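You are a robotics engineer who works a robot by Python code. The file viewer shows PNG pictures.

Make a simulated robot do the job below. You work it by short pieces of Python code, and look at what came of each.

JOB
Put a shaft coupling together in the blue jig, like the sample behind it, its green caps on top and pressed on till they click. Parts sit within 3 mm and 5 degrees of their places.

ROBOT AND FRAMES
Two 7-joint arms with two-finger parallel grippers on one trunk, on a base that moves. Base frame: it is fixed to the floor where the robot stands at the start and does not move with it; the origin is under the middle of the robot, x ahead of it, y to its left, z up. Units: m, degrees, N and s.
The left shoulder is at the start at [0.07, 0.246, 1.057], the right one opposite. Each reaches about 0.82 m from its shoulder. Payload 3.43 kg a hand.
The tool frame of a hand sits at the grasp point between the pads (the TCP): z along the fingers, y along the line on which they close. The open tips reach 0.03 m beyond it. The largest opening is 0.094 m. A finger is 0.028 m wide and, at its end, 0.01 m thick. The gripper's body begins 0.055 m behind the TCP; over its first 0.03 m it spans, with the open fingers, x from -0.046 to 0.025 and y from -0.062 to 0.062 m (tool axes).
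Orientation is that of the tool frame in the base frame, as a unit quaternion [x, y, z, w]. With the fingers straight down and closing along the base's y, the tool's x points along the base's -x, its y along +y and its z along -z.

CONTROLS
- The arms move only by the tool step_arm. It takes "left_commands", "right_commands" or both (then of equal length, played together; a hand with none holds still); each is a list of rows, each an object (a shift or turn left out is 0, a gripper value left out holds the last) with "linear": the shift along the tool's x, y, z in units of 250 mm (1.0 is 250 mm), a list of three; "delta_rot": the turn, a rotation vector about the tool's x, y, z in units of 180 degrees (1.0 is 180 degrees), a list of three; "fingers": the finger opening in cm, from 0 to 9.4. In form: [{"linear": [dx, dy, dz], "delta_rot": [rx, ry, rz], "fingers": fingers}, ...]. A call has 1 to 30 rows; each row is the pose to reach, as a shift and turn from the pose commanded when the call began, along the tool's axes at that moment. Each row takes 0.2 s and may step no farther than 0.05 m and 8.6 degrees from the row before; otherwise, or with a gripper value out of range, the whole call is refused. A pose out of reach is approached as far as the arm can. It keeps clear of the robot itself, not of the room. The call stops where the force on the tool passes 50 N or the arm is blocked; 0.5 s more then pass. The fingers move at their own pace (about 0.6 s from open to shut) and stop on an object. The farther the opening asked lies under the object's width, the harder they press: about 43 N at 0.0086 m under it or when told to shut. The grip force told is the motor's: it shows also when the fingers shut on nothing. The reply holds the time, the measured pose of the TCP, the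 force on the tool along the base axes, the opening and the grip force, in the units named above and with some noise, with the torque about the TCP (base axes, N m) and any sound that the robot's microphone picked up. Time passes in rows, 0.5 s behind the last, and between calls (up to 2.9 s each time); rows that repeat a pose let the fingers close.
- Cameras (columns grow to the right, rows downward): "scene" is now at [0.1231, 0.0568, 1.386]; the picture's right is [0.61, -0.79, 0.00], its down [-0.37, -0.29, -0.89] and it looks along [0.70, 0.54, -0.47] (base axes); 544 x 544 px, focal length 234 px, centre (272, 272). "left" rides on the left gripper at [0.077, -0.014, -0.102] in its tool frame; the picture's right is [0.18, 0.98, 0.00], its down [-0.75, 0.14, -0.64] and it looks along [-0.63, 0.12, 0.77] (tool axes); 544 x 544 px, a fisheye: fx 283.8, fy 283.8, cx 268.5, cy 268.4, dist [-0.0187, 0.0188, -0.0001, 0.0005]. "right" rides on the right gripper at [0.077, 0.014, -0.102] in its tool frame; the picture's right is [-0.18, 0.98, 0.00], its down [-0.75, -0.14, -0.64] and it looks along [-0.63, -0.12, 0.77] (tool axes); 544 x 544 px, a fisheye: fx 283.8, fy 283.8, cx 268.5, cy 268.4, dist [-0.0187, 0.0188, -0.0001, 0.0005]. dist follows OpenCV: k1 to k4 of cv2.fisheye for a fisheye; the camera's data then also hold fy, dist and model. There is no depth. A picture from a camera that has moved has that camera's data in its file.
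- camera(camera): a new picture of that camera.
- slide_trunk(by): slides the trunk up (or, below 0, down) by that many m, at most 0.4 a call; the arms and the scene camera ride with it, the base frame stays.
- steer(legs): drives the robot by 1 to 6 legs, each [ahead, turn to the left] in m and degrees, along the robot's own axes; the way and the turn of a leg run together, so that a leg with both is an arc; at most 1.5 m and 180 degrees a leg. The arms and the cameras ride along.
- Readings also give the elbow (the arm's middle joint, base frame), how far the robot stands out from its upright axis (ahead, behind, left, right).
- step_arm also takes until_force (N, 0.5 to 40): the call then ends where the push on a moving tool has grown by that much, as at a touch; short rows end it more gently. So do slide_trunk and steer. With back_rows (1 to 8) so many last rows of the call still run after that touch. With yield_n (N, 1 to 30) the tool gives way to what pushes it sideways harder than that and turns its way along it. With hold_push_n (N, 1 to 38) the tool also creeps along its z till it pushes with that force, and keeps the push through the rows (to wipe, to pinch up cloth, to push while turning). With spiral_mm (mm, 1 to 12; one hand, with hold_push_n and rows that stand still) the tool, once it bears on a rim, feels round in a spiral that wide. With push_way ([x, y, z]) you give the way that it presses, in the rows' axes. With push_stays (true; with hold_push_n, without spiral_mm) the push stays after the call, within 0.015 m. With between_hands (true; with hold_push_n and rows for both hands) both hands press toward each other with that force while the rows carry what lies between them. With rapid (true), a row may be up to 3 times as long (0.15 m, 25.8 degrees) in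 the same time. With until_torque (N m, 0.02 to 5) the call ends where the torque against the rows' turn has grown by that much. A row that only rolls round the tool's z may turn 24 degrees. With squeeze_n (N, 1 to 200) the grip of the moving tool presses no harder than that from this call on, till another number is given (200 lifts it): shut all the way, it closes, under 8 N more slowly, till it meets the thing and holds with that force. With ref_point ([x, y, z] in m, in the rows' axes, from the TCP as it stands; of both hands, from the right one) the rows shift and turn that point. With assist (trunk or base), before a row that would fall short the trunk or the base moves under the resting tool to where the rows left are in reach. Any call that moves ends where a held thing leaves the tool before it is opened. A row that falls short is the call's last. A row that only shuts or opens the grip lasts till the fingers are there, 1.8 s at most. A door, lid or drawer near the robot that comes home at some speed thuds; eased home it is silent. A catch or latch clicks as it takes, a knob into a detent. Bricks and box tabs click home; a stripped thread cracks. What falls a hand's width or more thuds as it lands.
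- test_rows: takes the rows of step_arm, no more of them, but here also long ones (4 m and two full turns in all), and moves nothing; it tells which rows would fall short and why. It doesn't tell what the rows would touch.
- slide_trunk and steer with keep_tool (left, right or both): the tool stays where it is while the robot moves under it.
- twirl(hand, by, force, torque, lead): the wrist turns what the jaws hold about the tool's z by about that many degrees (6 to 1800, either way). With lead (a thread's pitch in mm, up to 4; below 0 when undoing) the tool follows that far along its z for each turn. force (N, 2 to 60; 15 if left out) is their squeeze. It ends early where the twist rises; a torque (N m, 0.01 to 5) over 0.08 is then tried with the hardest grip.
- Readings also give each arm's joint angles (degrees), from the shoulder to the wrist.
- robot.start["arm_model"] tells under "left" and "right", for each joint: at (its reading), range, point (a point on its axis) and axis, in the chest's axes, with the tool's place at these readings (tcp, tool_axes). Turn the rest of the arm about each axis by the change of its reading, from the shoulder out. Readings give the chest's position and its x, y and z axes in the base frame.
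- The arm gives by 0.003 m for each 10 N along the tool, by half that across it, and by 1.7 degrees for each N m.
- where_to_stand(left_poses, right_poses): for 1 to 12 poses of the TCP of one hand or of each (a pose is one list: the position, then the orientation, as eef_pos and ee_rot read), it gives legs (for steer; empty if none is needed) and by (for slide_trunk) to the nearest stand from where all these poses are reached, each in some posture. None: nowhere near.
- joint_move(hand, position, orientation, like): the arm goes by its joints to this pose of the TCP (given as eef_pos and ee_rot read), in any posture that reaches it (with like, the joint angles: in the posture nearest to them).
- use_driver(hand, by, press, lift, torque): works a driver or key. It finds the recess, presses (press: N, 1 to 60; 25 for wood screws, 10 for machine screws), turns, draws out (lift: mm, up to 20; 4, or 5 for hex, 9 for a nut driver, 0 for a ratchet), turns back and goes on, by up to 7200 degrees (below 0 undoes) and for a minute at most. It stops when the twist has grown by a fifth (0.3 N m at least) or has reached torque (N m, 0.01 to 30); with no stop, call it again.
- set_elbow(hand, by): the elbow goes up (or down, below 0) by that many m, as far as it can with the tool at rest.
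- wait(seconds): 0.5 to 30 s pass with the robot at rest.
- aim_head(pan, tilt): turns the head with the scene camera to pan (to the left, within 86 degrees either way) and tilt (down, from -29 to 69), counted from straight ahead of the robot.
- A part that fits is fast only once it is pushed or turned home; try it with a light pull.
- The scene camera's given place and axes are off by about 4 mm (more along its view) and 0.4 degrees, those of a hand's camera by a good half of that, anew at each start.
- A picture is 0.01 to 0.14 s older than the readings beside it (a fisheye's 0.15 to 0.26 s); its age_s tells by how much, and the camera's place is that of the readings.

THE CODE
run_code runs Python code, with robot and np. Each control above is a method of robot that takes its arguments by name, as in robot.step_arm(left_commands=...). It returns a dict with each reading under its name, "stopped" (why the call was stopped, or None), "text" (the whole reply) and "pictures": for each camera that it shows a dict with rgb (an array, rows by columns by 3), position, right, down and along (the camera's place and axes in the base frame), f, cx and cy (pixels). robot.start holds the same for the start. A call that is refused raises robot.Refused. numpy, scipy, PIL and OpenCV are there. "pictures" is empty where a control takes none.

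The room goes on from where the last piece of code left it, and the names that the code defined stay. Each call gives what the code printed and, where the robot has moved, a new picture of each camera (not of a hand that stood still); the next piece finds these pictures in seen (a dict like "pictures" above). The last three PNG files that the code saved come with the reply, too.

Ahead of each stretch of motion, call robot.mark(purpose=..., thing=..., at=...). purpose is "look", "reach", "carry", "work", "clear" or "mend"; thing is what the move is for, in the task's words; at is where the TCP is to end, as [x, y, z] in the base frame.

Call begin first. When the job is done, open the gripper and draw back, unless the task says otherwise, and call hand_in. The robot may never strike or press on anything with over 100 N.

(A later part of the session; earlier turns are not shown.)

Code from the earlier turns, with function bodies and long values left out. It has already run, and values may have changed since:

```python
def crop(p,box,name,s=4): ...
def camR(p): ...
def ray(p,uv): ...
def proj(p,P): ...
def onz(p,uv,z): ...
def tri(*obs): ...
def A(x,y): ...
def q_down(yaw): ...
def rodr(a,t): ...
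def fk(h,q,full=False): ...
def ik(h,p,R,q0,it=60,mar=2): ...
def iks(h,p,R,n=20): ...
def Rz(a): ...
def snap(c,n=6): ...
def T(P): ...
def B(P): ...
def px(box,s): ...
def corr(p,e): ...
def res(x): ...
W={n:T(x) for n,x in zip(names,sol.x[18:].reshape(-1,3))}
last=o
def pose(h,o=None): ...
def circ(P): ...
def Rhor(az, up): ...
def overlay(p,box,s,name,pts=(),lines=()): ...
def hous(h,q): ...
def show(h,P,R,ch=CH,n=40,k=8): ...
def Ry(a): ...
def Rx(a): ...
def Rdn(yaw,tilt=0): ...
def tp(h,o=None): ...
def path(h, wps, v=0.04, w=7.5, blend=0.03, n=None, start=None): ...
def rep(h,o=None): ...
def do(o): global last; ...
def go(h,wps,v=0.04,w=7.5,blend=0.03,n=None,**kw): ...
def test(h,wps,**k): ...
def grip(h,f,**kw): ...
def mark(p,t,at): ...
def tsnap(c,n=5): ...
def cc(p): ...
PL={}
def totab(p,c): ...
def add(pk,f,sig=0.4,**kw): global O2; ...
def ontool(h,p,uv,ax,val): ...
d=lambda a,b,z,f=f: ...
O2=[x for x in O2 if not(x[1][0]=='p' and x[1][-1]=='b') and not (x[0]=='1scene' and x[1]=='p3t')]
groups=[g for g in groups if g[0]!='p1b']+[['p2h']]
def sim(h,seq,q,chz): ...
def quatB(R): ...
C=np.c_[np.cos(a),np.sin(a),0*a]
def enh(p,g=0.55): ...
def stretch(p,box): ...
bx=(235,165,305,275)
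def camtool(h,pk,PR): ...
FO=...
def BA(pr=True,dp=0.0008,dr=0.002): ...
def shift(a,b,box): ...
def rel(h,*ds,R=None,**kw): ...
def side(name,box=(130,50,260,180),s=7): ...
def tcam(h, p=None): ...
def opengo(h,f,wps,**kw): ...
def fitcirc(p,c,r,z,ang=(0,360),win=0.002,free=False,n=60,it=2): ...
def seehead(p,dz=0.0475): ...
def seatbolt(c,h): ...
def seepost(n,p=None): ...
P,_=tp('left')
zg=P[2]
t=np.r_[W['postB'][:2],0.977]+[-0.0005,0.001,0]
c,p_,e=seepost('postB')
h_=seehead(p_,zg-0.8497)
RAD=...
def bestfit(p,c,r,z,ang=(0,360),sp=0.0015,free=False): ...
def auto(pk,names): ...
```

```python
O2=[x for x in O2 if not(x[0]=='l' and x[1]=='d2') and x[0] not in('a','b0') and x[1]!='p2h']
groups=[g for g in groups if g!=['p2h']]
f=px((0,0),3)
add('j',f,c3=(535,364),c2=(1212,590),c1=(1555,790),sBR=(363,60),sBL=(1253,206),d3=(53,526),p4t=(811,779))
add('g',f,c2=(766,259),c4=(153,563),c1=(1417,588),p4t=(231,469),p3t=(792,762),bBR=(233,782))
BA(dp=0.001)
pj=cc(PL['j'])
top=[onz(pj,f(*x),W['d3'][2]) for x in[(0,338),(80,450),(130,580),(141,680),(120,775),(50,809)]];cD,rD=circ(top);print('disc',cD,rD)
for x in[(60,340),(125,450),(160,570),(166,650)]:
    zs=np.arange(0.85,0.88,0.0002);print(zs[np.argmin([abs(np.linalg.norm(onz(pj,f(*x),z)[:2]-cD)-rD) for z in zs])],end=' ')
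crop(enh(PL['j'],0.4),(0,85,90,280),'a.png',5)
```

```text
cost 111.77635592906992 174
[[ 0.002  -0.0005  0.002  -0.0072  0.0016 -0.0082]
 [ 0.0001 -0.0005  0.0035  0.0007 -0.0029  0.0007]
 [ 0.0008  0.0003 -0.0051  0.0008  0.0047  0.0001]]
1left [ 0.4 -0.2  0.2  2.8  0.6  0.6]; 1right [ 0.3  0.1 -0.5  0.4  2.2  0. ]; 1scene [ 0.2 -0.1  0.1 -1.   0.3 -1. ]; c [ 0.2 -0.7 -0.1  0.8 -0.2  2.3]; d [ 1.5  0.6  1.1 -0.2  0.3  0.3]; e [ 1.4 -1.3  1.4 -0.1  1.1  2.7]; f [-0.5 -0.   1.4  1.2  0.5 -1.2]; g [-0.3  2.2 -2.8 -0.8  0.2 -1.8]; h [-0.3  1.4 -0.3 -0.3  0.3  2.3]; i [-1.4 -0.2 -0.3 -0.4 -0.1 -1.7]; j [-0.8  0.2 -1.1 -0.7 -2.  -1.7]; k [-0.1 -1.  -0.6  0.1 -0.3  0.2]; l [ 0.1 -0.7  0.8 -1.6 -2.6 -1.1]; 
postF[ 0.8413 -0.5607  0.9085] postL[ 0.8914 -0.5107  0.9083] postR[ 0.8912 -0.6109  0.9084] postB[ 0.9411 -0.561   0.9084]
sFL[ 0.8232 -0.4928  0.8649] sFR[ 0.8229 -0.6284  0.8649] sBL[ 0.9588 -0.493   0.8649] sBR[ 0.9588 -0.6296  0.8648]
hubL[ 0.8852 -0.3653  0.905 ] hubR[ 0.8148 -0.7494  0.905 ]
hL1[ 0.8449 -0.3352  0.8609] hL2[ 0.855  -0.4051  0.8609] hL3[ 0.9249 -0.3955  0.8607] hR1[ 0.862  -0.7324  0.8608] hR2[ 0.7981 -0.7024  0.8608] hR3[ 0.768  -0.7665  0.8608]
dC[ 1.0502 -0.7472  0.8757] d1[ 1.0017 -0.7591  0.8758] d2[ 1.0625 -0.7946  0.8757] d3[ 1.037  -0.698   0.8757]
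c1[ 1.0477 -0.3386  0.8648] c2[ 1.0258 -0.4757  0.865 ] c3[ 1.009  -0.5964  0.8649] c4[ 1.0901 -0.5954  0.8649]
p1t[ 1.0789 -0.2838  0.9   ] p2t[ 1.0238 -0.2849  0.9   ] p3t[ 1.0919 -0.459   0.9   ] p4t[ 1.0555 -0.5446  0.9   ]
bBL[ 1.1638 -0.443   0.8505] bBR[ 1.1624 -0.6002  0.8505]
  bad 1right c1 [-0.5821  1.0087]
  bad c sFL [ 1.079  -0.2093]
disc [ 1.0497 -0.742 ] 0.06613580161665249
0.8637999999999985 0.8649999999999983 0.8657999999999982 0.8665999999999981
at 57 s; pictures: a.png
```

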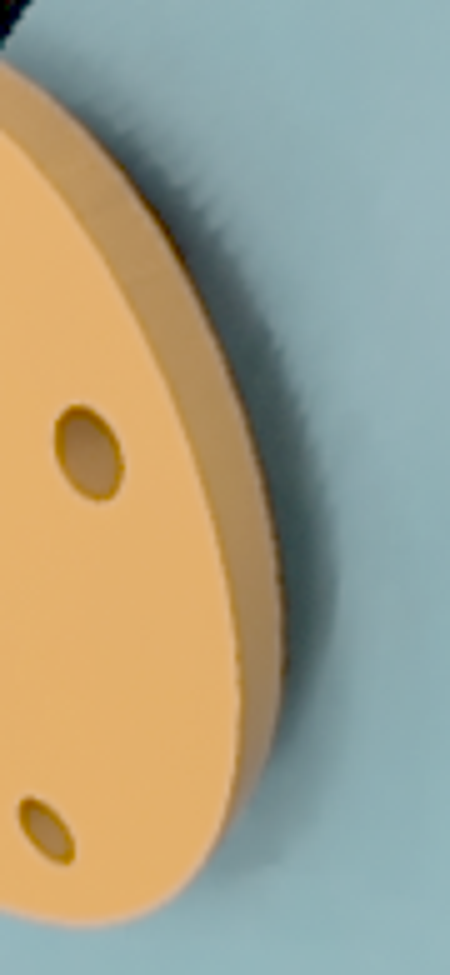

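```python
P,_=tp('left');Rg=Rdn(-70,25);hub=np.array([0.8152,-0.7497,0.897]);t=hub-0.017*Rg[:,2];print(t)
wp=[(P+[0,0,0.062],None,3.0),(t+[0,0,0.085],Rg,6.8),(t,None,None)]
r_=robot.test_rows(left_commands=path('left',wp))['text'];print(r_)
if 'every row' in r_:
    mark('clear','bolt',P+[0,0,0.05]);grip('left',3.0)
    mark('reach','flange',t);go('left',wp,blend=0.025)
```

```text
[ 0.8127 -0.7429  0.9124]
every row is in reach
left p [ 0.9426 -0.5594  0.9507] z [-0.001 -0.002 -1.   ] y [-0.003  1.    -0.002] F [1.1 0.1 1.4] M [-0.01  0.01 -0.01] w 0.0299 0.0 q [131.3, -9.2, 44.4, 85.6, -14.8, -65.6, 75.5] chz 1.1354 None ["left joints allow a turn about the tool's z of: [310.0, -40.0]"]
left p [ 0.814  -0.744   0.9122] z [ 0.145 -0.404 -0.903] y [ 0.94   0.342 -0.002] F [-0.6  0.   0. ] M [0.01 0.02 0.02] w 0.068 0.1 q [117.7, -18.9, 64.4, 91.7, -67.3, -41.9, 49.1] chz 1.1375 None ["left joints allow a turn about the tool's z of: [230.0, -10.0]"]
at 62 s; pictures: scene, left
```

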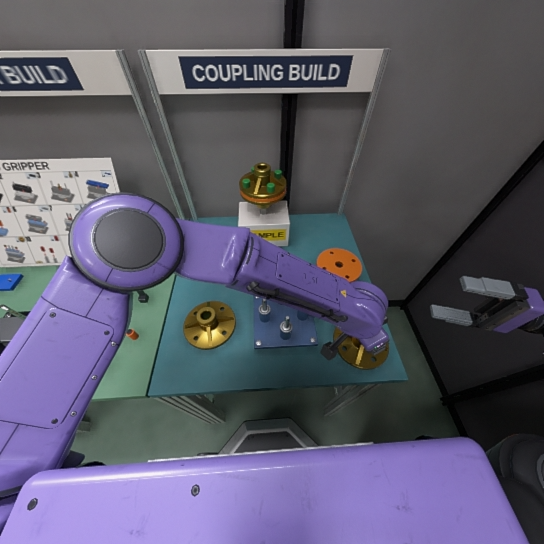

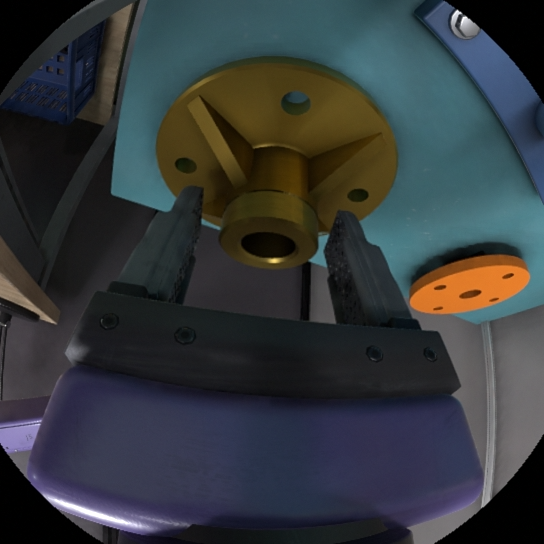

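```python
PL['m']=tsnap('left',8);pm=tcam('left',PL['m'])
auto('m',['hR1','hR2','hR3','d1','d3'])
print(bestfit(pm,W['hubR'],0.0135,0.905,free=True),bestfit(pm,W['hubR'],0.0235,0.904,(200,380),free=True))
for n in('hR1','hR2','hR3'): print(bestfit(pm,W[n],0.0063,0.8608))
print(bestfit(pm,W['hubR'],0.068,0.8515,(40,180),free=True))
crop(enh(PL['m'],0.45),(400,225,544,330),'a.png',8);crop(enh(PL['m'],0.7),(140,45,410,280),'b.png',4)
side('c.png',(20,60,200,240),5)
```

```text
m hR1 [-0.7  3.5] 6.15 0.08
m hR2 [0.  3.2] 6.24 0.05
m hR3 [0.5 4. ] 6.22 0.06
m d1 [-2.2  4.2] 6.32 0.13
m d3 [-1.7  3.2] 6.23 0.12
(array([ 0.8153, -0.7464,  0.905 ]), np.float64(0.012517455455451652), 0.1008042647078411) (array([ 0.8158, -0.7495,  0.904 ]), np.float64(0.02343538283645755), 0.0647863484348215)
(array([ 0.8624, -0.7304,  0.8608]), 0.0063, 0.09254351685760792)
(array([ 0.7987, -0.7006,  0.8608]), 0.0063, 0.04284517407030293)
(array([ 0.7689, -0.7647,  0.8608]), 0.0063, 0.060930269184154257)
(array([ 0.8193, -0.7545,  0.8515]), np.float64(0.07233753554046085), 0.03730458496073954)
at 62 s; pictures: a.png, b.png, c.png
```

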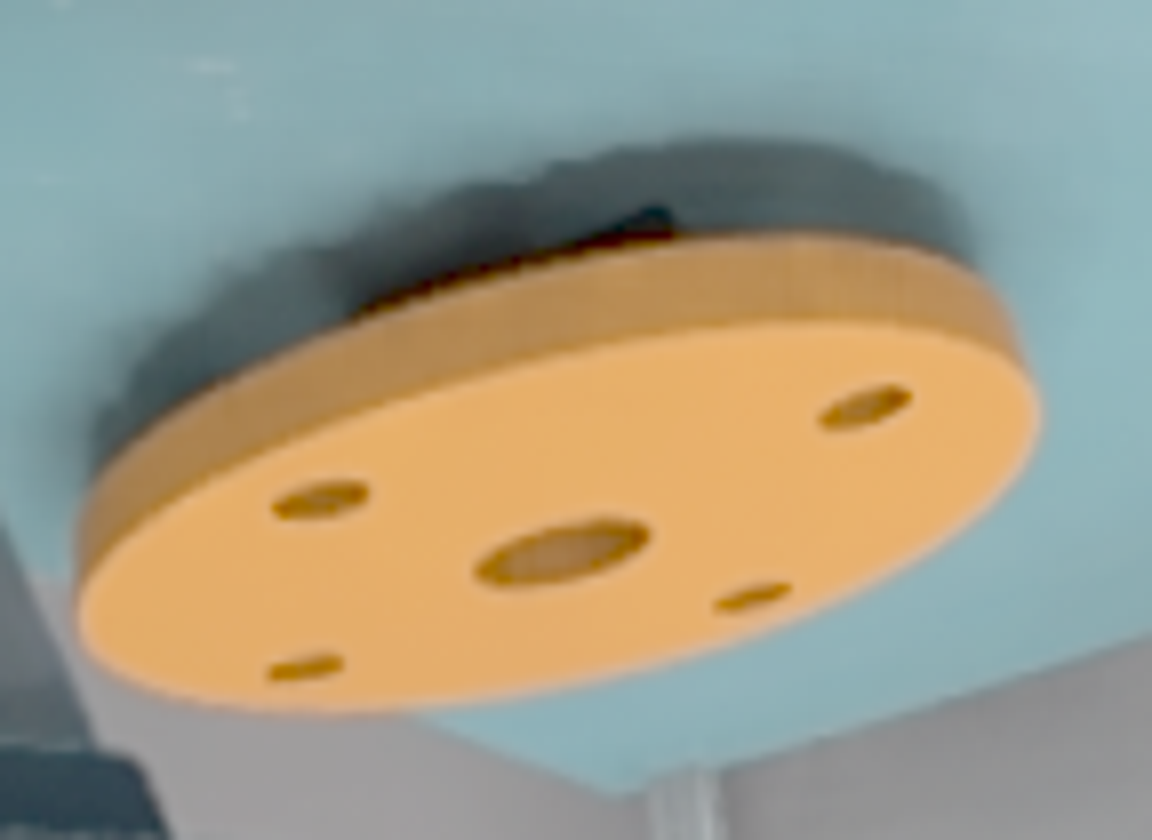

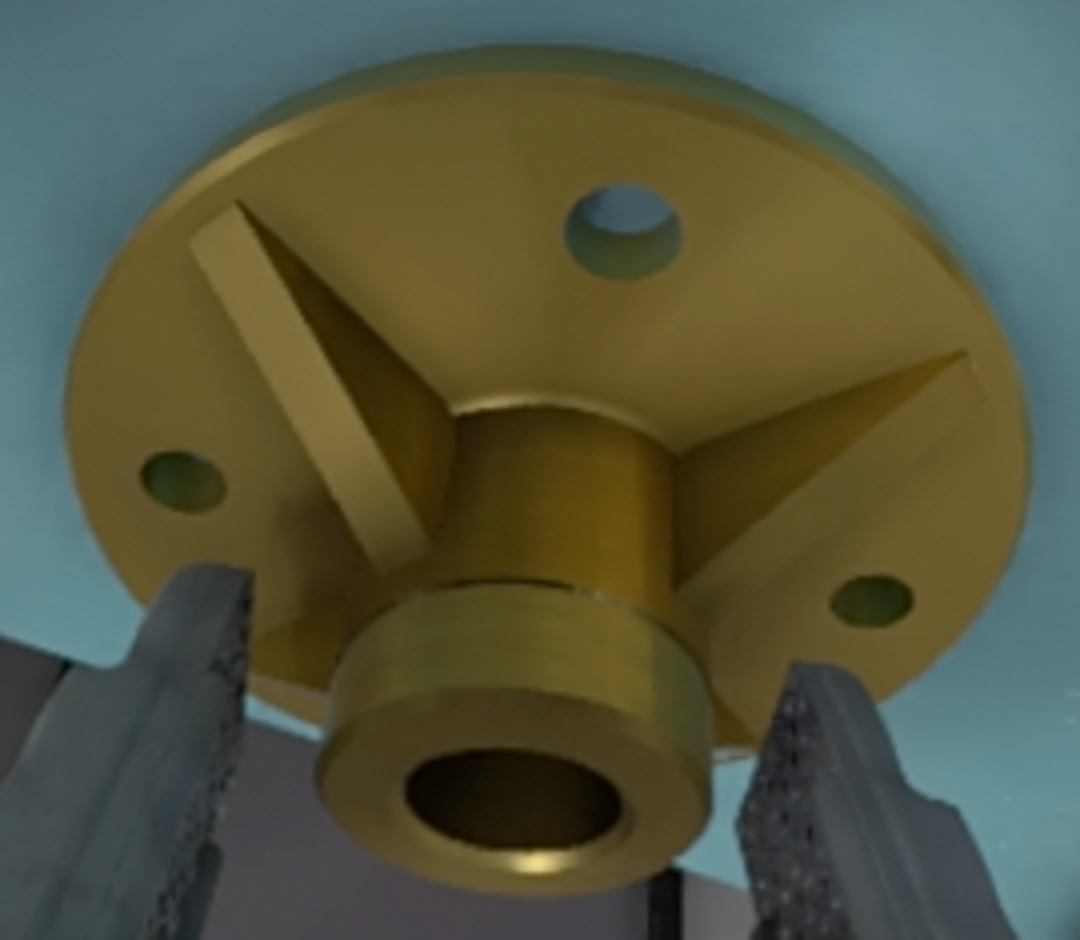

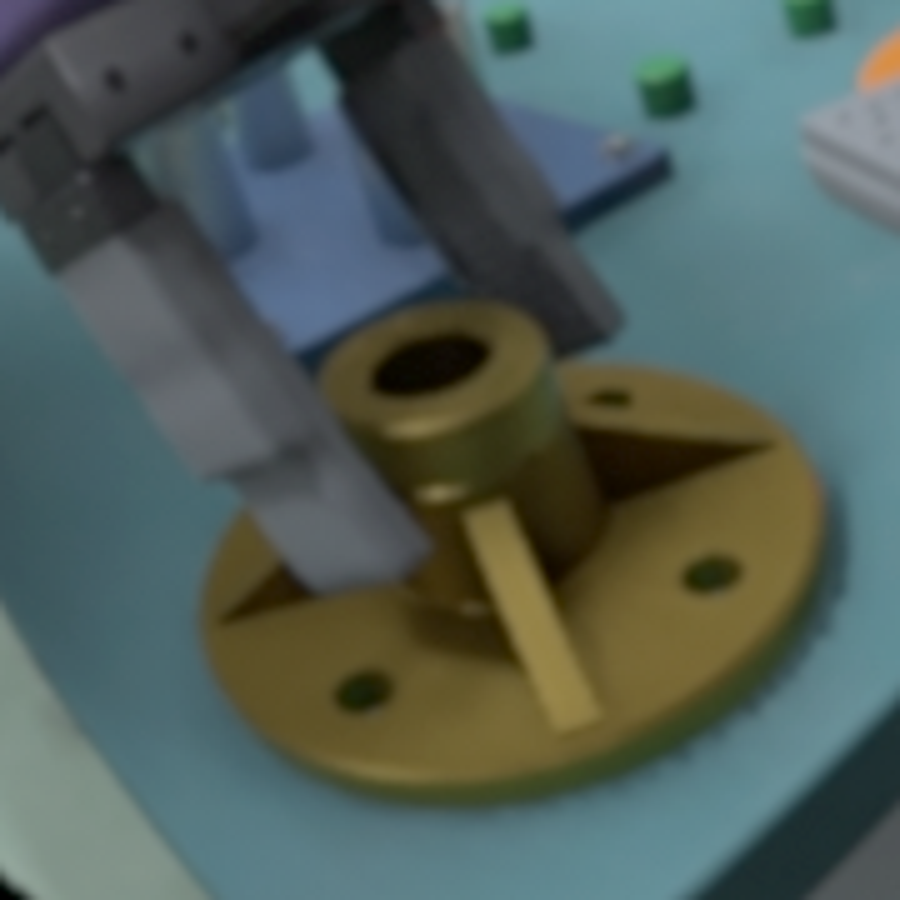

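```python
f=px((400,225),8);print('block',onz(pm,f(668,203),0.8505),onz(pm,f(350,316),0.8505))
f=px((140,45),4);ht=onz(pm,f(620,280),0.8608);oo,d_=ray(pm,f(627,234));k=np.linalg.lstsq(d_[:2,None],(ht-oo)[:2],rcond=None)[0];print('hole bottom z',(oo+k*d_))
print('table right edge',[onz(pm,x,0.8505) for x in[(111,192),(160,211),(325,266)]])
grip('left',0,squeeze_n=200)
P,R=tp('left');cF=np.array([0.8156,-0.7478,0.856]);cin=R.T@(cF-P);nin=R.T@[0,0,1]
Rh=Rz(30)@R;cH=np.array([0.86,-0.70,1.0]);t=cH-Rh@cin
wp=[(P+[0,0,0.07],None,None),(t,Rh,None)]
r_=robot.test_rows(left_commands=path('left',wp))['text'];print(r_)
if 'every row' in r_ and 0.04<last['left_gripper_width']<0.05:
    mark('carry','flange',t);go('left',wp,v=0.03,w=6)
```

```text
block [ 1.0163 -0.7089  0.8505] [ 1.0102 -0.7521  0.8505]
hole bottom z [ 0.8024 -0.7057  0.8504]
table right edge [array([ 0.7228, -0.8308,  0.8505]), array([ 0.7645, -0.835 ,  0.8505]), array([ 0.9209, -0.8317,  0.8505])]
left p [ 0.8143 -0.7439  0.9121] z [ 0.147 -0.401 -0.904] y [ 0.939  0.344 -0.   ] F [-0.4  1.7  0.2] M [ 0.03 -0.05  0.04] w 0.0467 42.8 q [117.8, -19.0, 64.4, 91.7, -67.2, -42.0, 49.1] chz 1.1374 None ["left joints allow a turn about the tool's z of: [230.0, -10.0]"]
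every row is in reach
left p [ 0.8574 -0.6984  1.055 ] z [ 0.324 -0.271 -0.906] y [0.642 0.767 0.001] F [ -0.3  -1.8 -17.6] M [0.04 0.06 0.01] w 0.0467 42.9 q [138.0, -9.9, 70.6, 93.9, -46.4, -59.0, 71.8] chz 1.1362 None ["left joints allow a turn about the tool's z of: [270.0, -50.0]"]
at 65 s; pictures: scene, left
```

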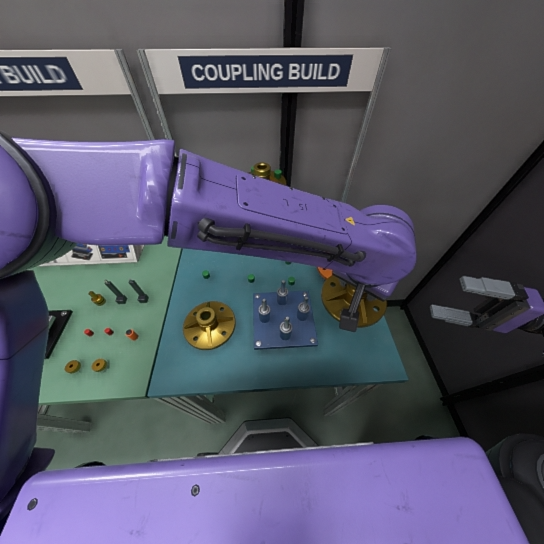

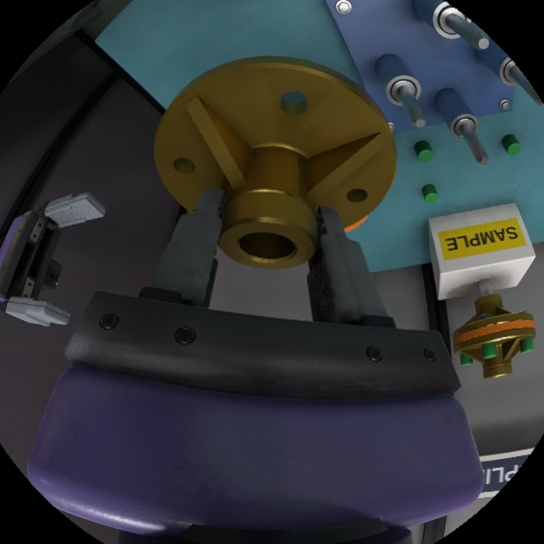

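```python
pn=tcam('left');P,R=tp('left');cN=P+R@cin;print('centre',cN,'normal',R@nin)
Hs=[]
for az in(50,140,230):
    g_=cN+0.05*np.array([np.cos(np.radians(az)),np.sin(np.radians(az)),0]);c,r_,e=bestfit(pn,g_,0.0063,cN[2]+0.0048);Hs.append(c);print(c,e)
Hs=np.array(Hs);print((Hs[0]+Hs[2])/2,np.linalg.norm(Hs[0]-Hs[2]),np.degrees(np.arctan2(*(Hs[0]-Hs[2])[1::-1])))
def Rflip(phi,theta,az=-90):
    return Rz(az+90)@Rx(-theta)@Rhor(-90,1)@Rz(phi)
print(Rflip(0,60)[:,2])
RcL=Rdn(-90,45)@Rz(180);RcR=Rdn(90,45)@Rz(180);print(RcL,RcR)
cH=np.array([0.84,-0.71,1.0]);cS=np.array([0.775,-0.775,0.9])
seq=[('now',tp('right')[0],tp('right')[1]),('ho',cH+[0,-0.056,0],Rflip(0,0))]
for ph,t_ in[(25,35),(60,60),(120,60),(155,35),(180,0)]:
    R_=Rflip(ph,t_);seq.append((f'{ph}',np.array([0.80,-0.77,0.99])-0.056*R_[:,2],R_))
seq+=[('set',cS+[0,-0.056,0],Rflip(180,0)),('out',cS+[0,-0.12,0],Rflip(180,0)),('up',cS+[0,-0.13,0.05],RcR),('cr',cS+[0,-0.085,0],RcR),('jig',(0.891,-0.646,1.02),RcR),('jig',(0.891,-0.646,0.91),RcR)]
sim('right',seq,last['right_joint angles'],1.137)
sim('left',[('now',P,R),('ho',cH+[0,0.007,0.056],Rz(-50)@R),('up',(0.8,-0.55,1.1),Rdn(-90,35)@Rz(90)),('up2',(0.775,-0.6,1.05),RcL),('cr',cS+[0,0.085,0],RcL),('jig',(0.891,-0.476,1.02),RcL),('jig',(0.891,-0.476,0.91),RcL)],last['left_joint angles'],1.137)
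```

```text
centre [ 0.8602 -0.7009  0.9989] normal [ 0.0032 -0.0039  1.    ]
[ 0.8921 -0.6627  1.0037] 0.0689203828210488
[ 0.822  -0.6689  1.0037] 0.05814097437217496
[ 0.828  -0.7394  1.0037] 0.06950892707030219
[ 0.8601 -0.7011  1.0037] 0.10000754760810675 50.131646151832285
[-0.     0.5   -0.866]
[[ 0.     -1.      0.    ]
 [-0.7071 -0.     -0.7071]
 [ 0.7071  0.     -0.7071]] [[ 0.      1.      0.    ]
 [ 0.7071 -0.      0.7071]
 [ 0.7071  0.     -0.7071]]
   now True [ 73. 114.  84. 108.  33. -95.   6.] [ 0.46 -1.02  1.16] [-0.22 -0.45  0.86]
   ho True [ 72.  97.  83. 116.  23. -84.  -0.] [ 0.54 -1.04  1.14] [ 0.   -0.5   0.87]
   25 True [ 69. 113. 105. 126.  -5. -88.  53.] [ 0.47 -1.02  1.17] [-0.4   0.03  0.92]
   60 True [ 58. 110. 131. 135. -21. -91. 112.] [ 0.49 -1.03  1.2 ] [-0.68  0.21  0.7 ]
   120 True [ 44. 116. 142. 135. -18. -85. 164.] [ 0.49 -1.01  1.23] [-0.6   0.29  0.74]
   155 True [ 41. 119. 126. 126.   5. -82. 169.] [ 0.48 -1.01  1.24] [-0.21  0.07  0.98]
   180 True [ 19. 108. 123. 113.  40. -99. 170.] [ 0.54 -1.03  1.2 ] [ 0.15 -0.5   0.85]
   set True [ 14.  98. 117. 105.  34. -99. 160.] [ 0.56 -1.04  1.16] [ 0.29 -0.5   0.82]
   out True [  14.   98.  117.   94.   41. -114.  168.] [ 0.56 -1.04  1.15] [ 0.18 -0.5   0.85]
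   up True [ 37. 121. 116. 118.  -4. -82.  91.] [ 0.48 -1.01  1.25] [-0.02  0.26  0.97]
   cr True [ 35. 116. 113. 123. -14. -69.  89.] [ 0.5  -1.02  1.23] [0.02 0.26 0.97]
   jig True [ 45.  66. 142. 125. -44. -86. 164.] [ 0.66 -1.    1.06] [-0.83 -0.19  0.52]
   jig True [ 31.  65. 138. 122. -58. -74. 150.] [ 0.64 -1.    1.03] [-0.75 -0.05  0.66]
   now True [138. -10.  70.  93. -46. -59.  72.] [ 0.74 -0.33  1.34] [-0.91  0.41  0.11]
   ho True [116.  -1.  83.  92. -46. -68.  18.] [ 0.81 -0.29  1.26] [-0.82  0.45  0.34]
   up True [ 99.  35. 104. 127. -53. -77. -63.] [ 0.8  -0.11  1.19] [-0.77  0.61  0.19]
   up2 True [  77.   27.  109.  131.  -79.  -74. -146.] [ 0.81 -0.15  1.09] [-0.72  0.7   0.01]
   cr True [  61.   12.   93.  114. -108.  -63. -151.] [ 0.8  -0.22  1.  ] [-0.76  0.65  0.06]
   jig True [  42.   32.  145.  123.  -64. -104. -170.] [ 0.74 -0.11  0.96] [-0.85  0.46  0.25]
   jig False [  26.   25.  145.  121.  -79. -110. -170.] [ 0.69 -0.15  0.91] [-0.86  0.37  0.35]
at 65 s; pictures: none, as the robot has not moved
```

```python
CH=np.array([0.4786,-0.5001,1.137])
def fam(h,P,R,ch=CH,n=60,nm=''):
    ss=[q for q in iks(h,np.array(P)-ch,R,n) if q[5]<0 and q[2]>0 and q[0]>0];print(nm,h,np.round(P,3),len(ss))
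    el=[fk(h,q,True)[2][3]+ch for q in ss];o_=np.argsort([e[2] for e in el]);lz=-1
    for i in o_:
        if el[i][2]-lz>0.045 or i==o_[-1]: print('    ',ss[i].round(),el[i].round(2));lz=el[i][2]
for ch in(CH,CH+[0,0,0.08]):
    print('=====',ch)
    fam('right',cS+[0,-0.056,0],Rflip(180,0),ch,nm='set')
    fam('right',cS+[0,-0.085,0],RcR,ch,nm='cr');fam('right',(0.891,-0.646,1.02),RcR,ch,nm='jighi');fam('right',(0.891,-0.646,0.91),RcR,ch,nm='jig')
    fam('left',cS+[0,0.085,0],RcL,ch,nm='cr');fam('left',(0.891,-0.476,1.02),RcL,ch,nm='jighi');fam('left',(0.891,-0.476,0.91),RcL,ch,nm='jig')
```

```text
===== [ 0.4786 -0.5001  1.137 ]
set right [ 0.775 -0.831  0.9  ] 11
     [ 149.  145.   29.  105.   -1. -130. -134.] [ 0.45 -0.92  0.93]
     [ 138.  128.   25.  105.    3. -113. -157.] [ 0.45 -0.98  0.99]
     [ 128.  117.   25.  105.    9. -106. -169.] [ 0.47 -1.01  1.04]
     [ 83.  99.  54. 105.  25. -99. 169.] [ 0.52 -1.04  1.12]
     [  1. 100. 128. 105.  36. -99. 158.] [ 0.57 -1.04  1.16]
cr right [ 0.775 -0.86   0.9  ] 6
     [ 126.  126.   48.  123.  -34. -107.  129.] [ 0.44 -0.99  1.03]
     [111. 119.  57. 123. -32. -96. 120.] [ 0.44 -1.01  1.08]
     [ 47. 114. 104. 123. -18. -72.  94.] [ 0.49 -1.02  1.2 ]
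     [ 11. 123. 129. 123.   0. -63.  73.] [ 0.54 -1.    1.28]
jighi right [ 0.891 -0.646  1.02 ] 7
     [ 43.  65. 145. 125. -45. -88. 165.] [ 0.66 -1.    1.05]
     [146.  63.  32. 125. -18. -53. 128.] [ 0.65 -1.    1.24]
     [158.  45.  14. 125.   9. -47. 103.] [ 0.65 -0.95  1.32]
jig right [ 0.891 -0.646  0.91 ] 4
     [ 27.  63. 143. 122. -59. -77. 151.] [ 0.64 -1.    1.02]
     [ 63.  72. 103. 122. -52. -61. 141.] [ 0.65 -1.01  1.09]
     [100.  71.  62. 122. -43. -50. 131.] [ 0.67 -1.01  1.15]
     [141.  36.  10. 122.  29. -35.  68.] [ 0.72 -0.91  1.3 ]
cr left [ 0.775 -0.69   0.9  ] 17
     [  16.   -4.  123.  114. -117. -101. -170.] [ 0.64 -0.3   0.86]
     [  82.   11.   79.  114. -108.  -45. -143.] [ 0.83 -0.23  1.09]
     [ 110.   -0.   60.  114. -123.  -19. -118.] [ 0.83 -0.28  1.22]
     [ 121.   -8.   54.  114. -160.  -10.  -75.] [ 0.8  -0.32  1.27]
     [138. -21.  47. 114. 132. -19.  13.] [ 0.74 -0.38  1.32]
     [138. -21.  47. 114. 132. -19.  13.] [ 0.74 -0.38  1.32]
jighi left [ 0.891 -0.476  1.02 ] 19
     [  41.   32.  145.  123.  -64. -104. -170.] [ 0.74 -0.11  0.96]
     [ 88.  53.  96. 123. -54. -61. 170.] [ 0.75 -0.04  1.13]
     [119.  49.  63. 123. -39. -43. 153.] [ 0.74 -0.05  1.22]
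     [164. -21.   7. 123. 100. -73.  68.] [ 0.65 -0.36  1.39]
     [157.  10.  20. 123.  60. -43.  75.] [ 0.69 -0.21  1.39]
jig left [ 0.891 -0.476  0.91 ] 17
     [ 38.  43. 129. 120. -77. -78. 170.] [ 0.7  -0.07  0.97]
     [ 64.  52. 101. 120. -71. -57. 164.] [ 0.73 -0.05  1.05]
     [102.  48.  61. 120. -55. -33. 148.] [ 0.76 -0.06  1.17]
     [124.  32.  36. 120.  -3. -18. 101.] [ 0.77 -0.11  1.26]
     [135.  16.  23. 120.  58. -26.  54.] [ 0.77 -0.19  1.32]
     [142.  -7.  12. 120.  93. -49.  44.] [ 0.75 -0.29  1.34]
===== [ 0.4786 -0.5001  1.217 ]
set right [ 0.775 -0.831  0.9  ] 9
     [ 147.  126.    7.   92.    1. -113. -169.] [ 0.48 -0.98  1.06]
     [  12.   85.  115.   92.   28. -100.  158.] [ 0.57 -1.03  1.17]
     [ 105.   66.    2.   92.   58. -106.  139.] [ 0.67 -1.01  1.22]
     [ 105.   65.    1.   92.   58. -106.  139.] [ 0.67 -1.01  1.22]
cr right [ 0.775 -0.86   0.9  ] 4
     [ 147.  145.   33.  116.  -45. -126.  134.] [ 0.45 -0.93  1.01]
     [131. 126.  33. 116. -45. -98. 117.] [ 0.44 -0.99  1.09]
     [112. 114.  42. 116. -40. -82. 106.] [ 0.46 -1.02  1.16]
     [ 36. 105. 103. 116. -22. -61.  83.] [ 0.53 -1.03  1.26]
jighi right [ 0.891 -0.646  1.02 ] 8
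     [ 31.  65. 143. 123. -55. -79. 155.] [ 0.64 -1.    1.11]
     [ 88.  74.  81. 124. -45. -58. 140.] [ 0.66 -1.02  1.21]
     [131.  63.  34. 124. -26. -43. 120.] [ 0.68 -1.    1.29]
     [144.  45.  15. 124.   7. -36.  90.] [ 0.69 -0.95  1.37]
     [148.  31.   7. 124.  37. -40.  67.] [ 0.71 -0.89  1.41]
jig right [ 0.891 -0.646  0.91 ] 10
     [ 19.  59. 141. 115. -67. -72. 141.] [ 0.62 -0.98  1.07]
     [ 83.  67.  67. 115. -48. -43. 123.] [ 0.68 -1.    1.19]
     [105.  60.  42. 115. -33. -33. 108.] [ 0.71 -0.99  1.24]
     [119.  47.  23. 115.   3. -27.  77.] [ 0.74 -0.95  1.29]
     [125.  32.  11. 116.  43. -31.  47.] [ 0.77 -0.9   1.34]
cr left [ 0.775 -0.69   0.9  ] 15
     [   0.   -7.  129.  107. -129.  -92.  169.] [ 0.57 -0.31  0.93]
     [  44.   12.   96.  107. -118.  -62. -164.] [ 0.75 -0.22  1.01]
     [  58.   12.   84.  107. -118.  -51. -156.] [ 0.79 -0.22  1.06]
     [  73.    9.   72.  107. -120.  -39. -145.] [ 0.82 -0.24  1.12]
     [  87.    3.   61.  107. -128.  -27. -130.] [ 0.84 -0.26  1.19]
     [ 103.   -8.   50.  107. -160.  -17.  -86.] [ 0.83 -0.32  1.26]
     [116. -20.  42. 107. 155. -19. -24.] [ 0.8  -0.37  1.32]
     [117. -21.  42. 107. 153. -20. -20.] [ 0.79 -0.38  1.32]
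jighi left [ 0.891 -0.476  1.02 ] 14
     [ 57.  50. 114. 121. -70. -68. 170.] [ 0.73 -0.05  1.11]
     [110.  47.  58. 121. -48. -33. 147.] [ 0.76 -0.06  1.28]
     [150. -21.   7. 121. 106. -66.  53.] [ 0.71 -0.36  1.44]
     [146.   0.  16. 121.  81. -43.  51.] [ 0.74 -0.26  1.44]
jig left [ 0.891 -0.476  0.91 ] 15
     [ 16.  29. 144. 114. -87. -89. 160.] [ 0.64 -0.13  0.97]
     [ 96.  42.  53. 114. -55. -22. 135.] [ 0.78 -0.08  1.22]
     [109.  32.  38. 114.  -8. -13.  93.] [ 0.8  -0.12  1.28]
     [122.   9.  20. 114.  80. -29.  30.] [ 0.81 -0.22  1.35]
     [126.  -7.  11. 114. 100. -46.  30.] [ 0.8  -0.3   1.36]
at 65 s; pictures: none, as the robot has not moved
```

```python
def both(wl,wr,v=0.04,w=7.5,blend=0.03,dry=False,**kw):
    n=max(len(path('left',wl,v,w,blend)),len(path('right',wr,v,w,blend)))
    a=dict(left_commands=path('left',wl,v,w,blend,n),right_commands=path('right',wr,v,w,blend,n))
    if dry:
        t=robot.test_rows(**a)['text'];print(t);return 'every row' in t and 'short' not in t
    o=do(robot.step_arm(**a,**kw));rep('left');rep('right');return o
P,R=tp('left');cin=R.T@(np.array([0.8601,-0.7011,0.9986])-P)
Rl=Rdn(-90.1,25.1);print(Rl@nin)
wl=[(cH-Rl@cin,Rl,None)];wr=[(cH+[0,-0.110,0],Rflip(0,0),2.8)]
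if both(wl,wr,dry=True):
    mark('reach','flange',cH+[0,-0.056,0]);both(wl,wr,w=7)
```

```text
[-0.0003 -0.0032  1.    ]
every row is in reach
left p [ 0.8407 -0.7063  1.0565] z [ 0.003 -0.426 -0.905] y [1.    0.002 0.003] F [ -0.8  -0.6 -17.4] M [ 0.1  -0.03  0.  ] w 0.0467 43.0 q [115.4, -1.2, 83.6, 91.6, -46.2, -67.8, 18.4] chz 1.1364 None ["left joints allow a turn about the tool's z of: [210.0, -190.0]", "right joints allow a turn about the tool's z of: [170.0, -180.0]"]
right p [ 0.8383 -0.8196  1.0019] z [0.004 1.    0.003] y [-0.003 -0.003  1.   ] F [-0.1 -0.4  0.7] M [ 0.02 -0.03 -0.01] w 0.0281 0.1 q [73.1, 99.4, 82.6, 109.5, 27.7, -95.2, 4.4] chz 1.1364 None ["left joints allow a turn about the tool's z of: [210.0, -190.0]", "right joints allow a turn about the tool's z of: [170.0, -180.0]"]
at 68 s; pictures: scene, right, left
```

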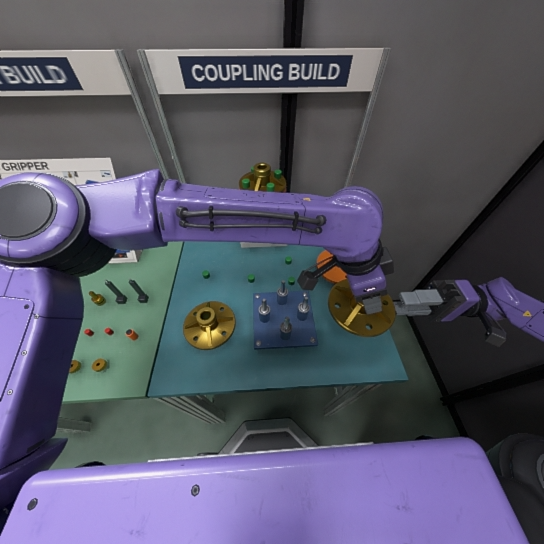

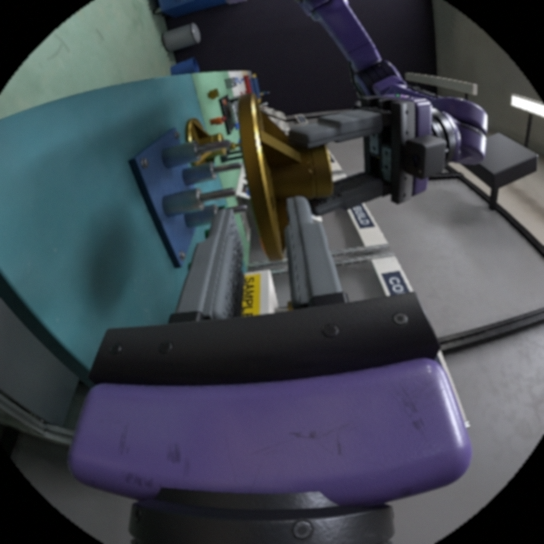

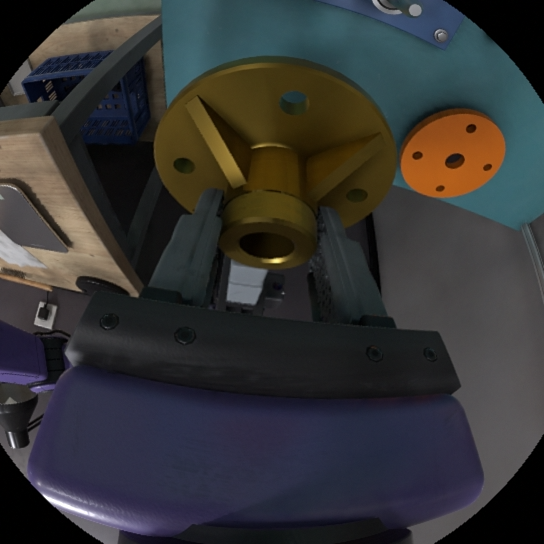

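```python
pr=tcam('right');pl=tcam('left');ps=cc(tsnap('scene'));P,R=tp('left');cN=P+R@cin;print(cN,R@nin)
def flines(c,up=1,az=0):
    L=[c+C*0.068+[0,0,z] for z in(-0.005,0.005)]+[c+C*0.0235+[0,0,up*0.049]]
    for k in range(4):
        a_=np.radians(az+90*k);L.append(c+C*0.0063+[0.05*np.cos(a_),0.05*np.sin(a_),0.005])
    return L
overlay(enh(pr,0.7),(100,40,420,320),4,'a.png',lines=flines(cN));crop(enh(pr,0.7),(100,40,420,320),'b.png',4)
crop(enh(ps,0.8),(300,250,480,370),'c.png',7)
```

```text
[ 0.8405 -0.7103  1.0001] [-0.0029 -0.0017  1.    ]
at 68 s; pictures: a.png, b.png, c.png
```

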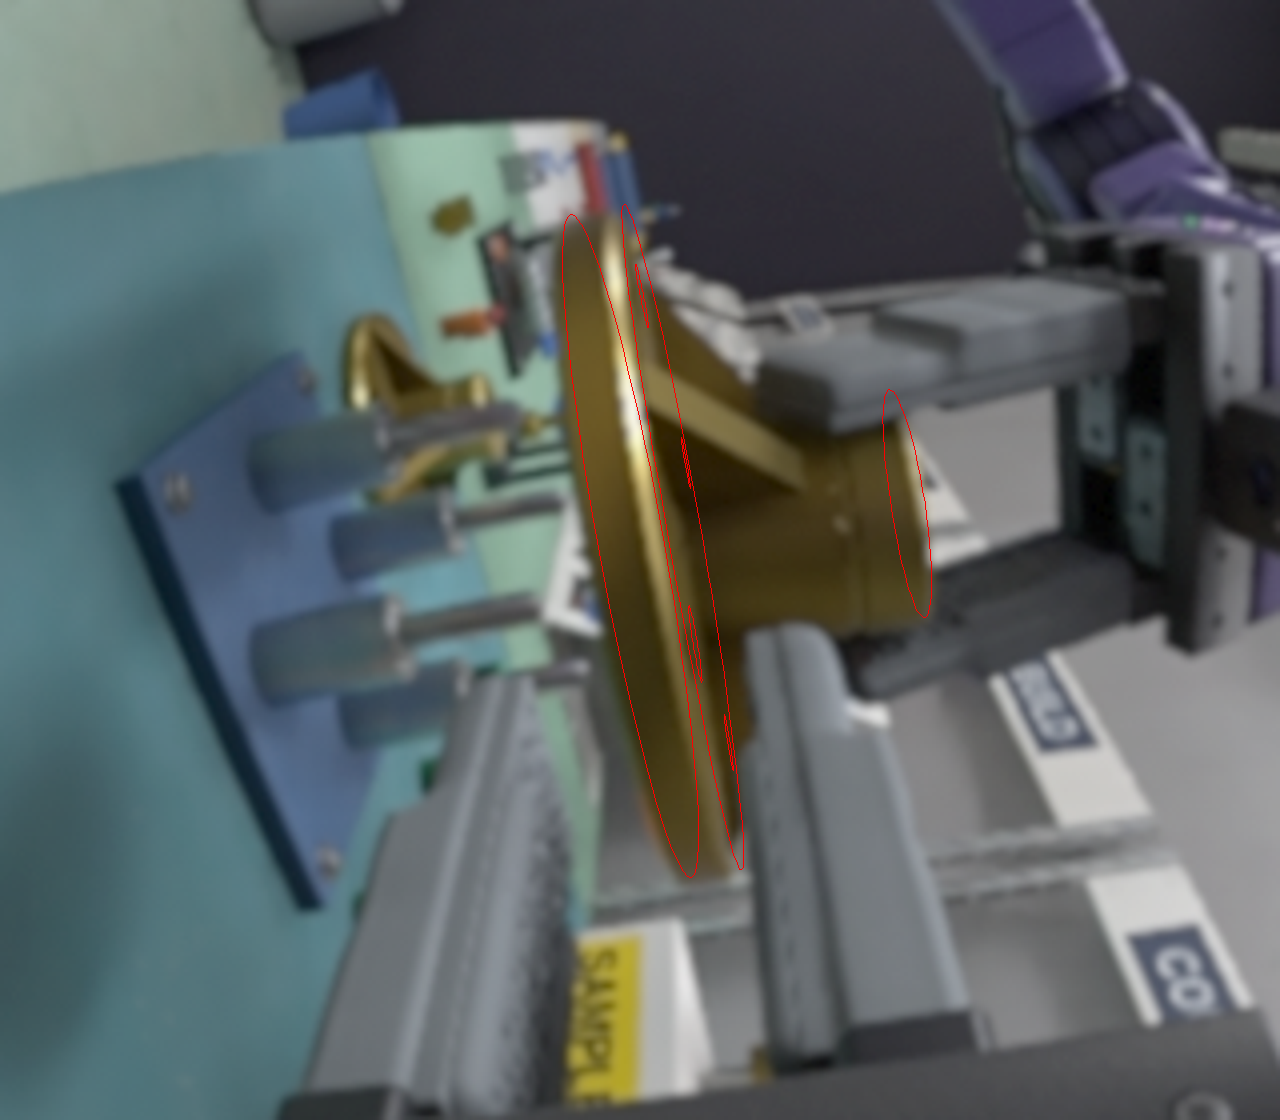

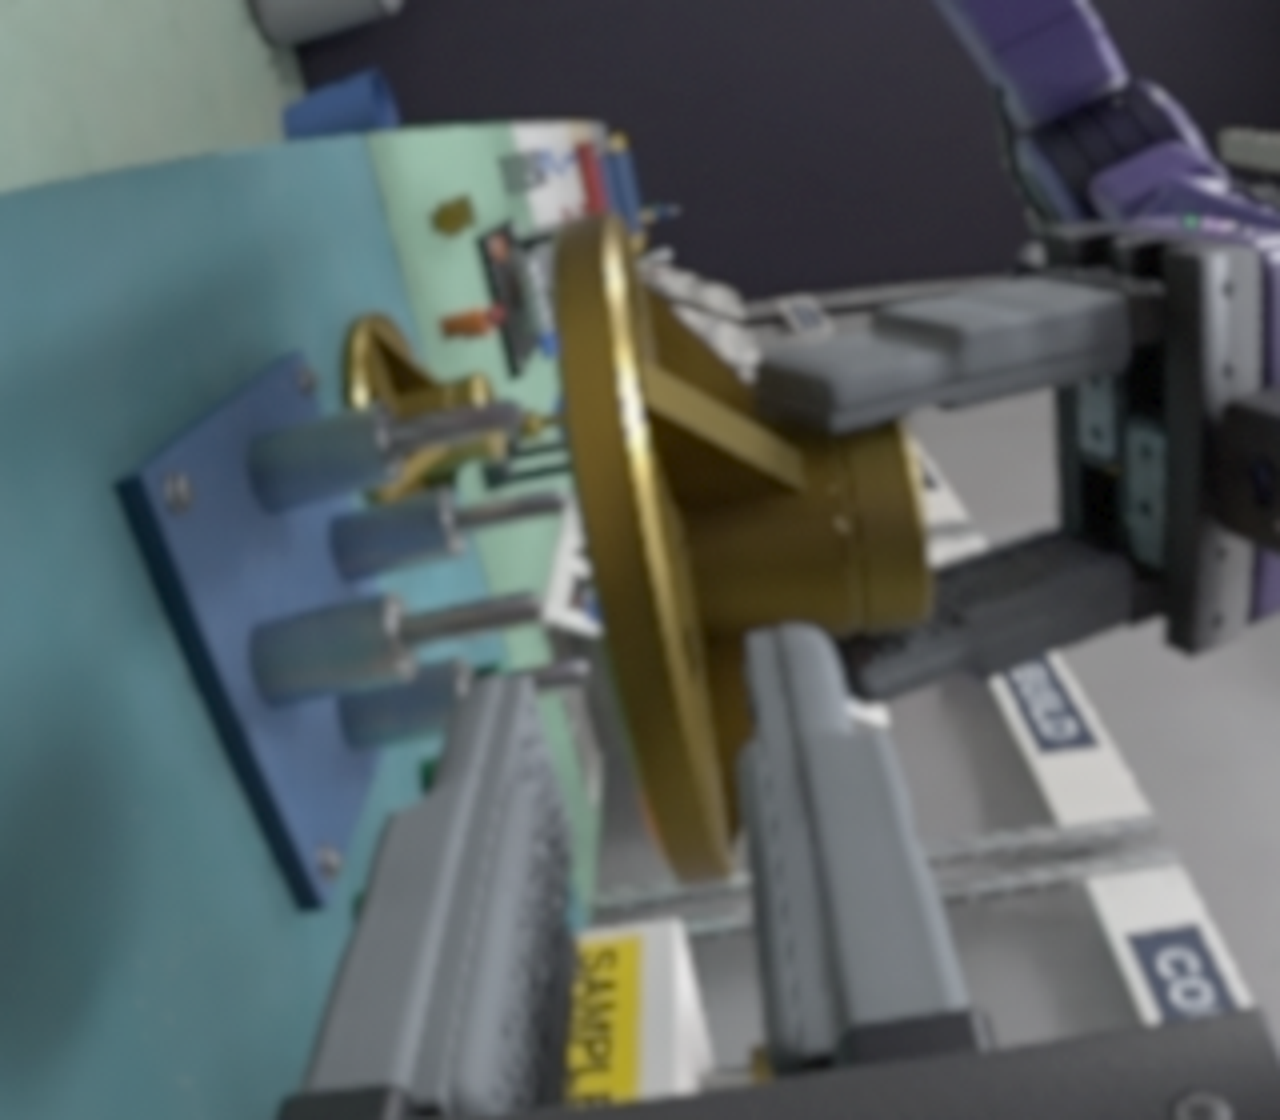

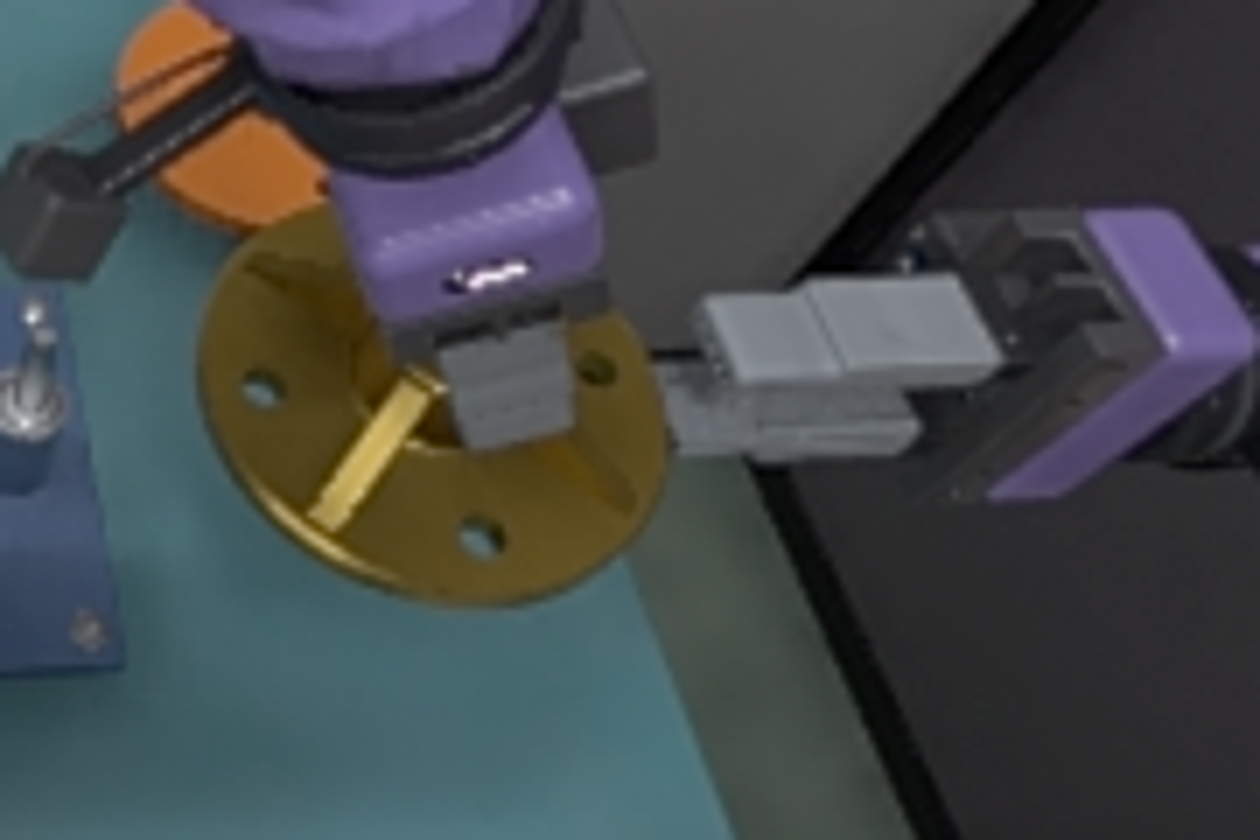

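```python
f=px((100,40),4);FO.append(('right',f(530,676),f(748,635)))
print([ontool('right',pr,x,2,0.03) for x in FO[-1][1:]])
t=np.array([0.8408,-0.7658,0.9997]);wp=[(t+[0,-0.04,0],Rflip(0,0),None),(t,None,None)]
test('right',wp)
o=go('right',wp,v=0.012,until_force=6)
if not o['stopped'] and np.linalg.norm(tp('right')[0]-t)<0.004:
    grip('right',0);rep('left')
```

```text
[array([ 0.0119, -0.0179,  0.03  ]), array([0.0124, 0.0121, 0.03  ])]
every row is in reach
right p [ 0.8404 -0.7644  0.9988] z [-0.004  1.    -0.002] y [0.001 0.002 1.   ] F [-0.2 -0.5  0.4] M [-0.01  0.04 -0.01] w 0.0281 0.0 q [74.0, 96.6, 81.6, 116.1, 22.7, -83.5, -0.1] chz 1.1364 None ["right joints allow a turn about the tool's z of: [170.0, -170.0]"]
right p [ 0.8399 -0.7641  0.9992] z [-0.001  1.    -0.001] y [0.001 0.001 1.   ] F [-0.1 -1.4  2.3] M [ 0.21 -0.05 -0.01] w 0.0153 42.4 q [73.9, 96.6, 81.5, 116.2, 23.0, -83.5, -0.2] chz 1.1364 None ["right joints allow a turn about the tool's z of: [170.0, -170.0]"]
left p [ 0.8402 -0.706   1.0562] z [ 0.001 -0.426 -0.905] y [1.    0.002 0.001] F [  0.4   0.5 -19.4] M [ 0.06 -0.01  0.06] w 0.0467 43.2 q [115.4, -1.1, 83.6, 91.9, -46.3, -67.6, 18.5] chz 1.1364 None ["right joints allow a turn about the tool's z of: [170.0, -170.0]"]
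at 71 s; pictures: scene, right
```

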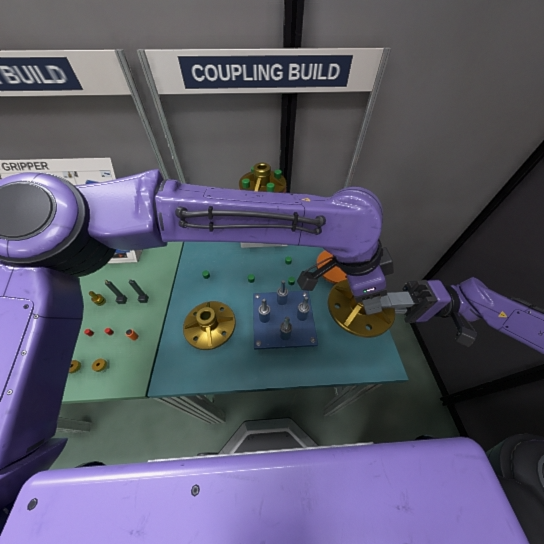

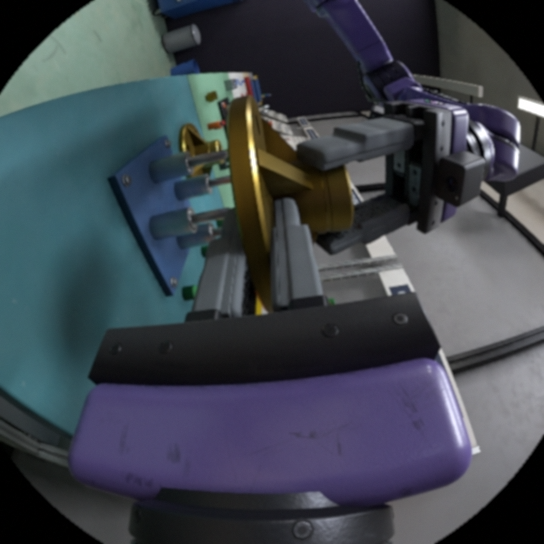

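```python
pr=tcam('right');ps=cc(tsnap('scene'));crop(enh(pr,0.6),(190,120,370,325),'a.png',6);crop(enh(ps,0.7),(320,260,440,350),'b.png',9)
crop(enh(tsnap('left'),0.6),(190,180,350,330),'c.png',5)
```

```text
at 71 s; pictures: a.png, b.png, c.png
```

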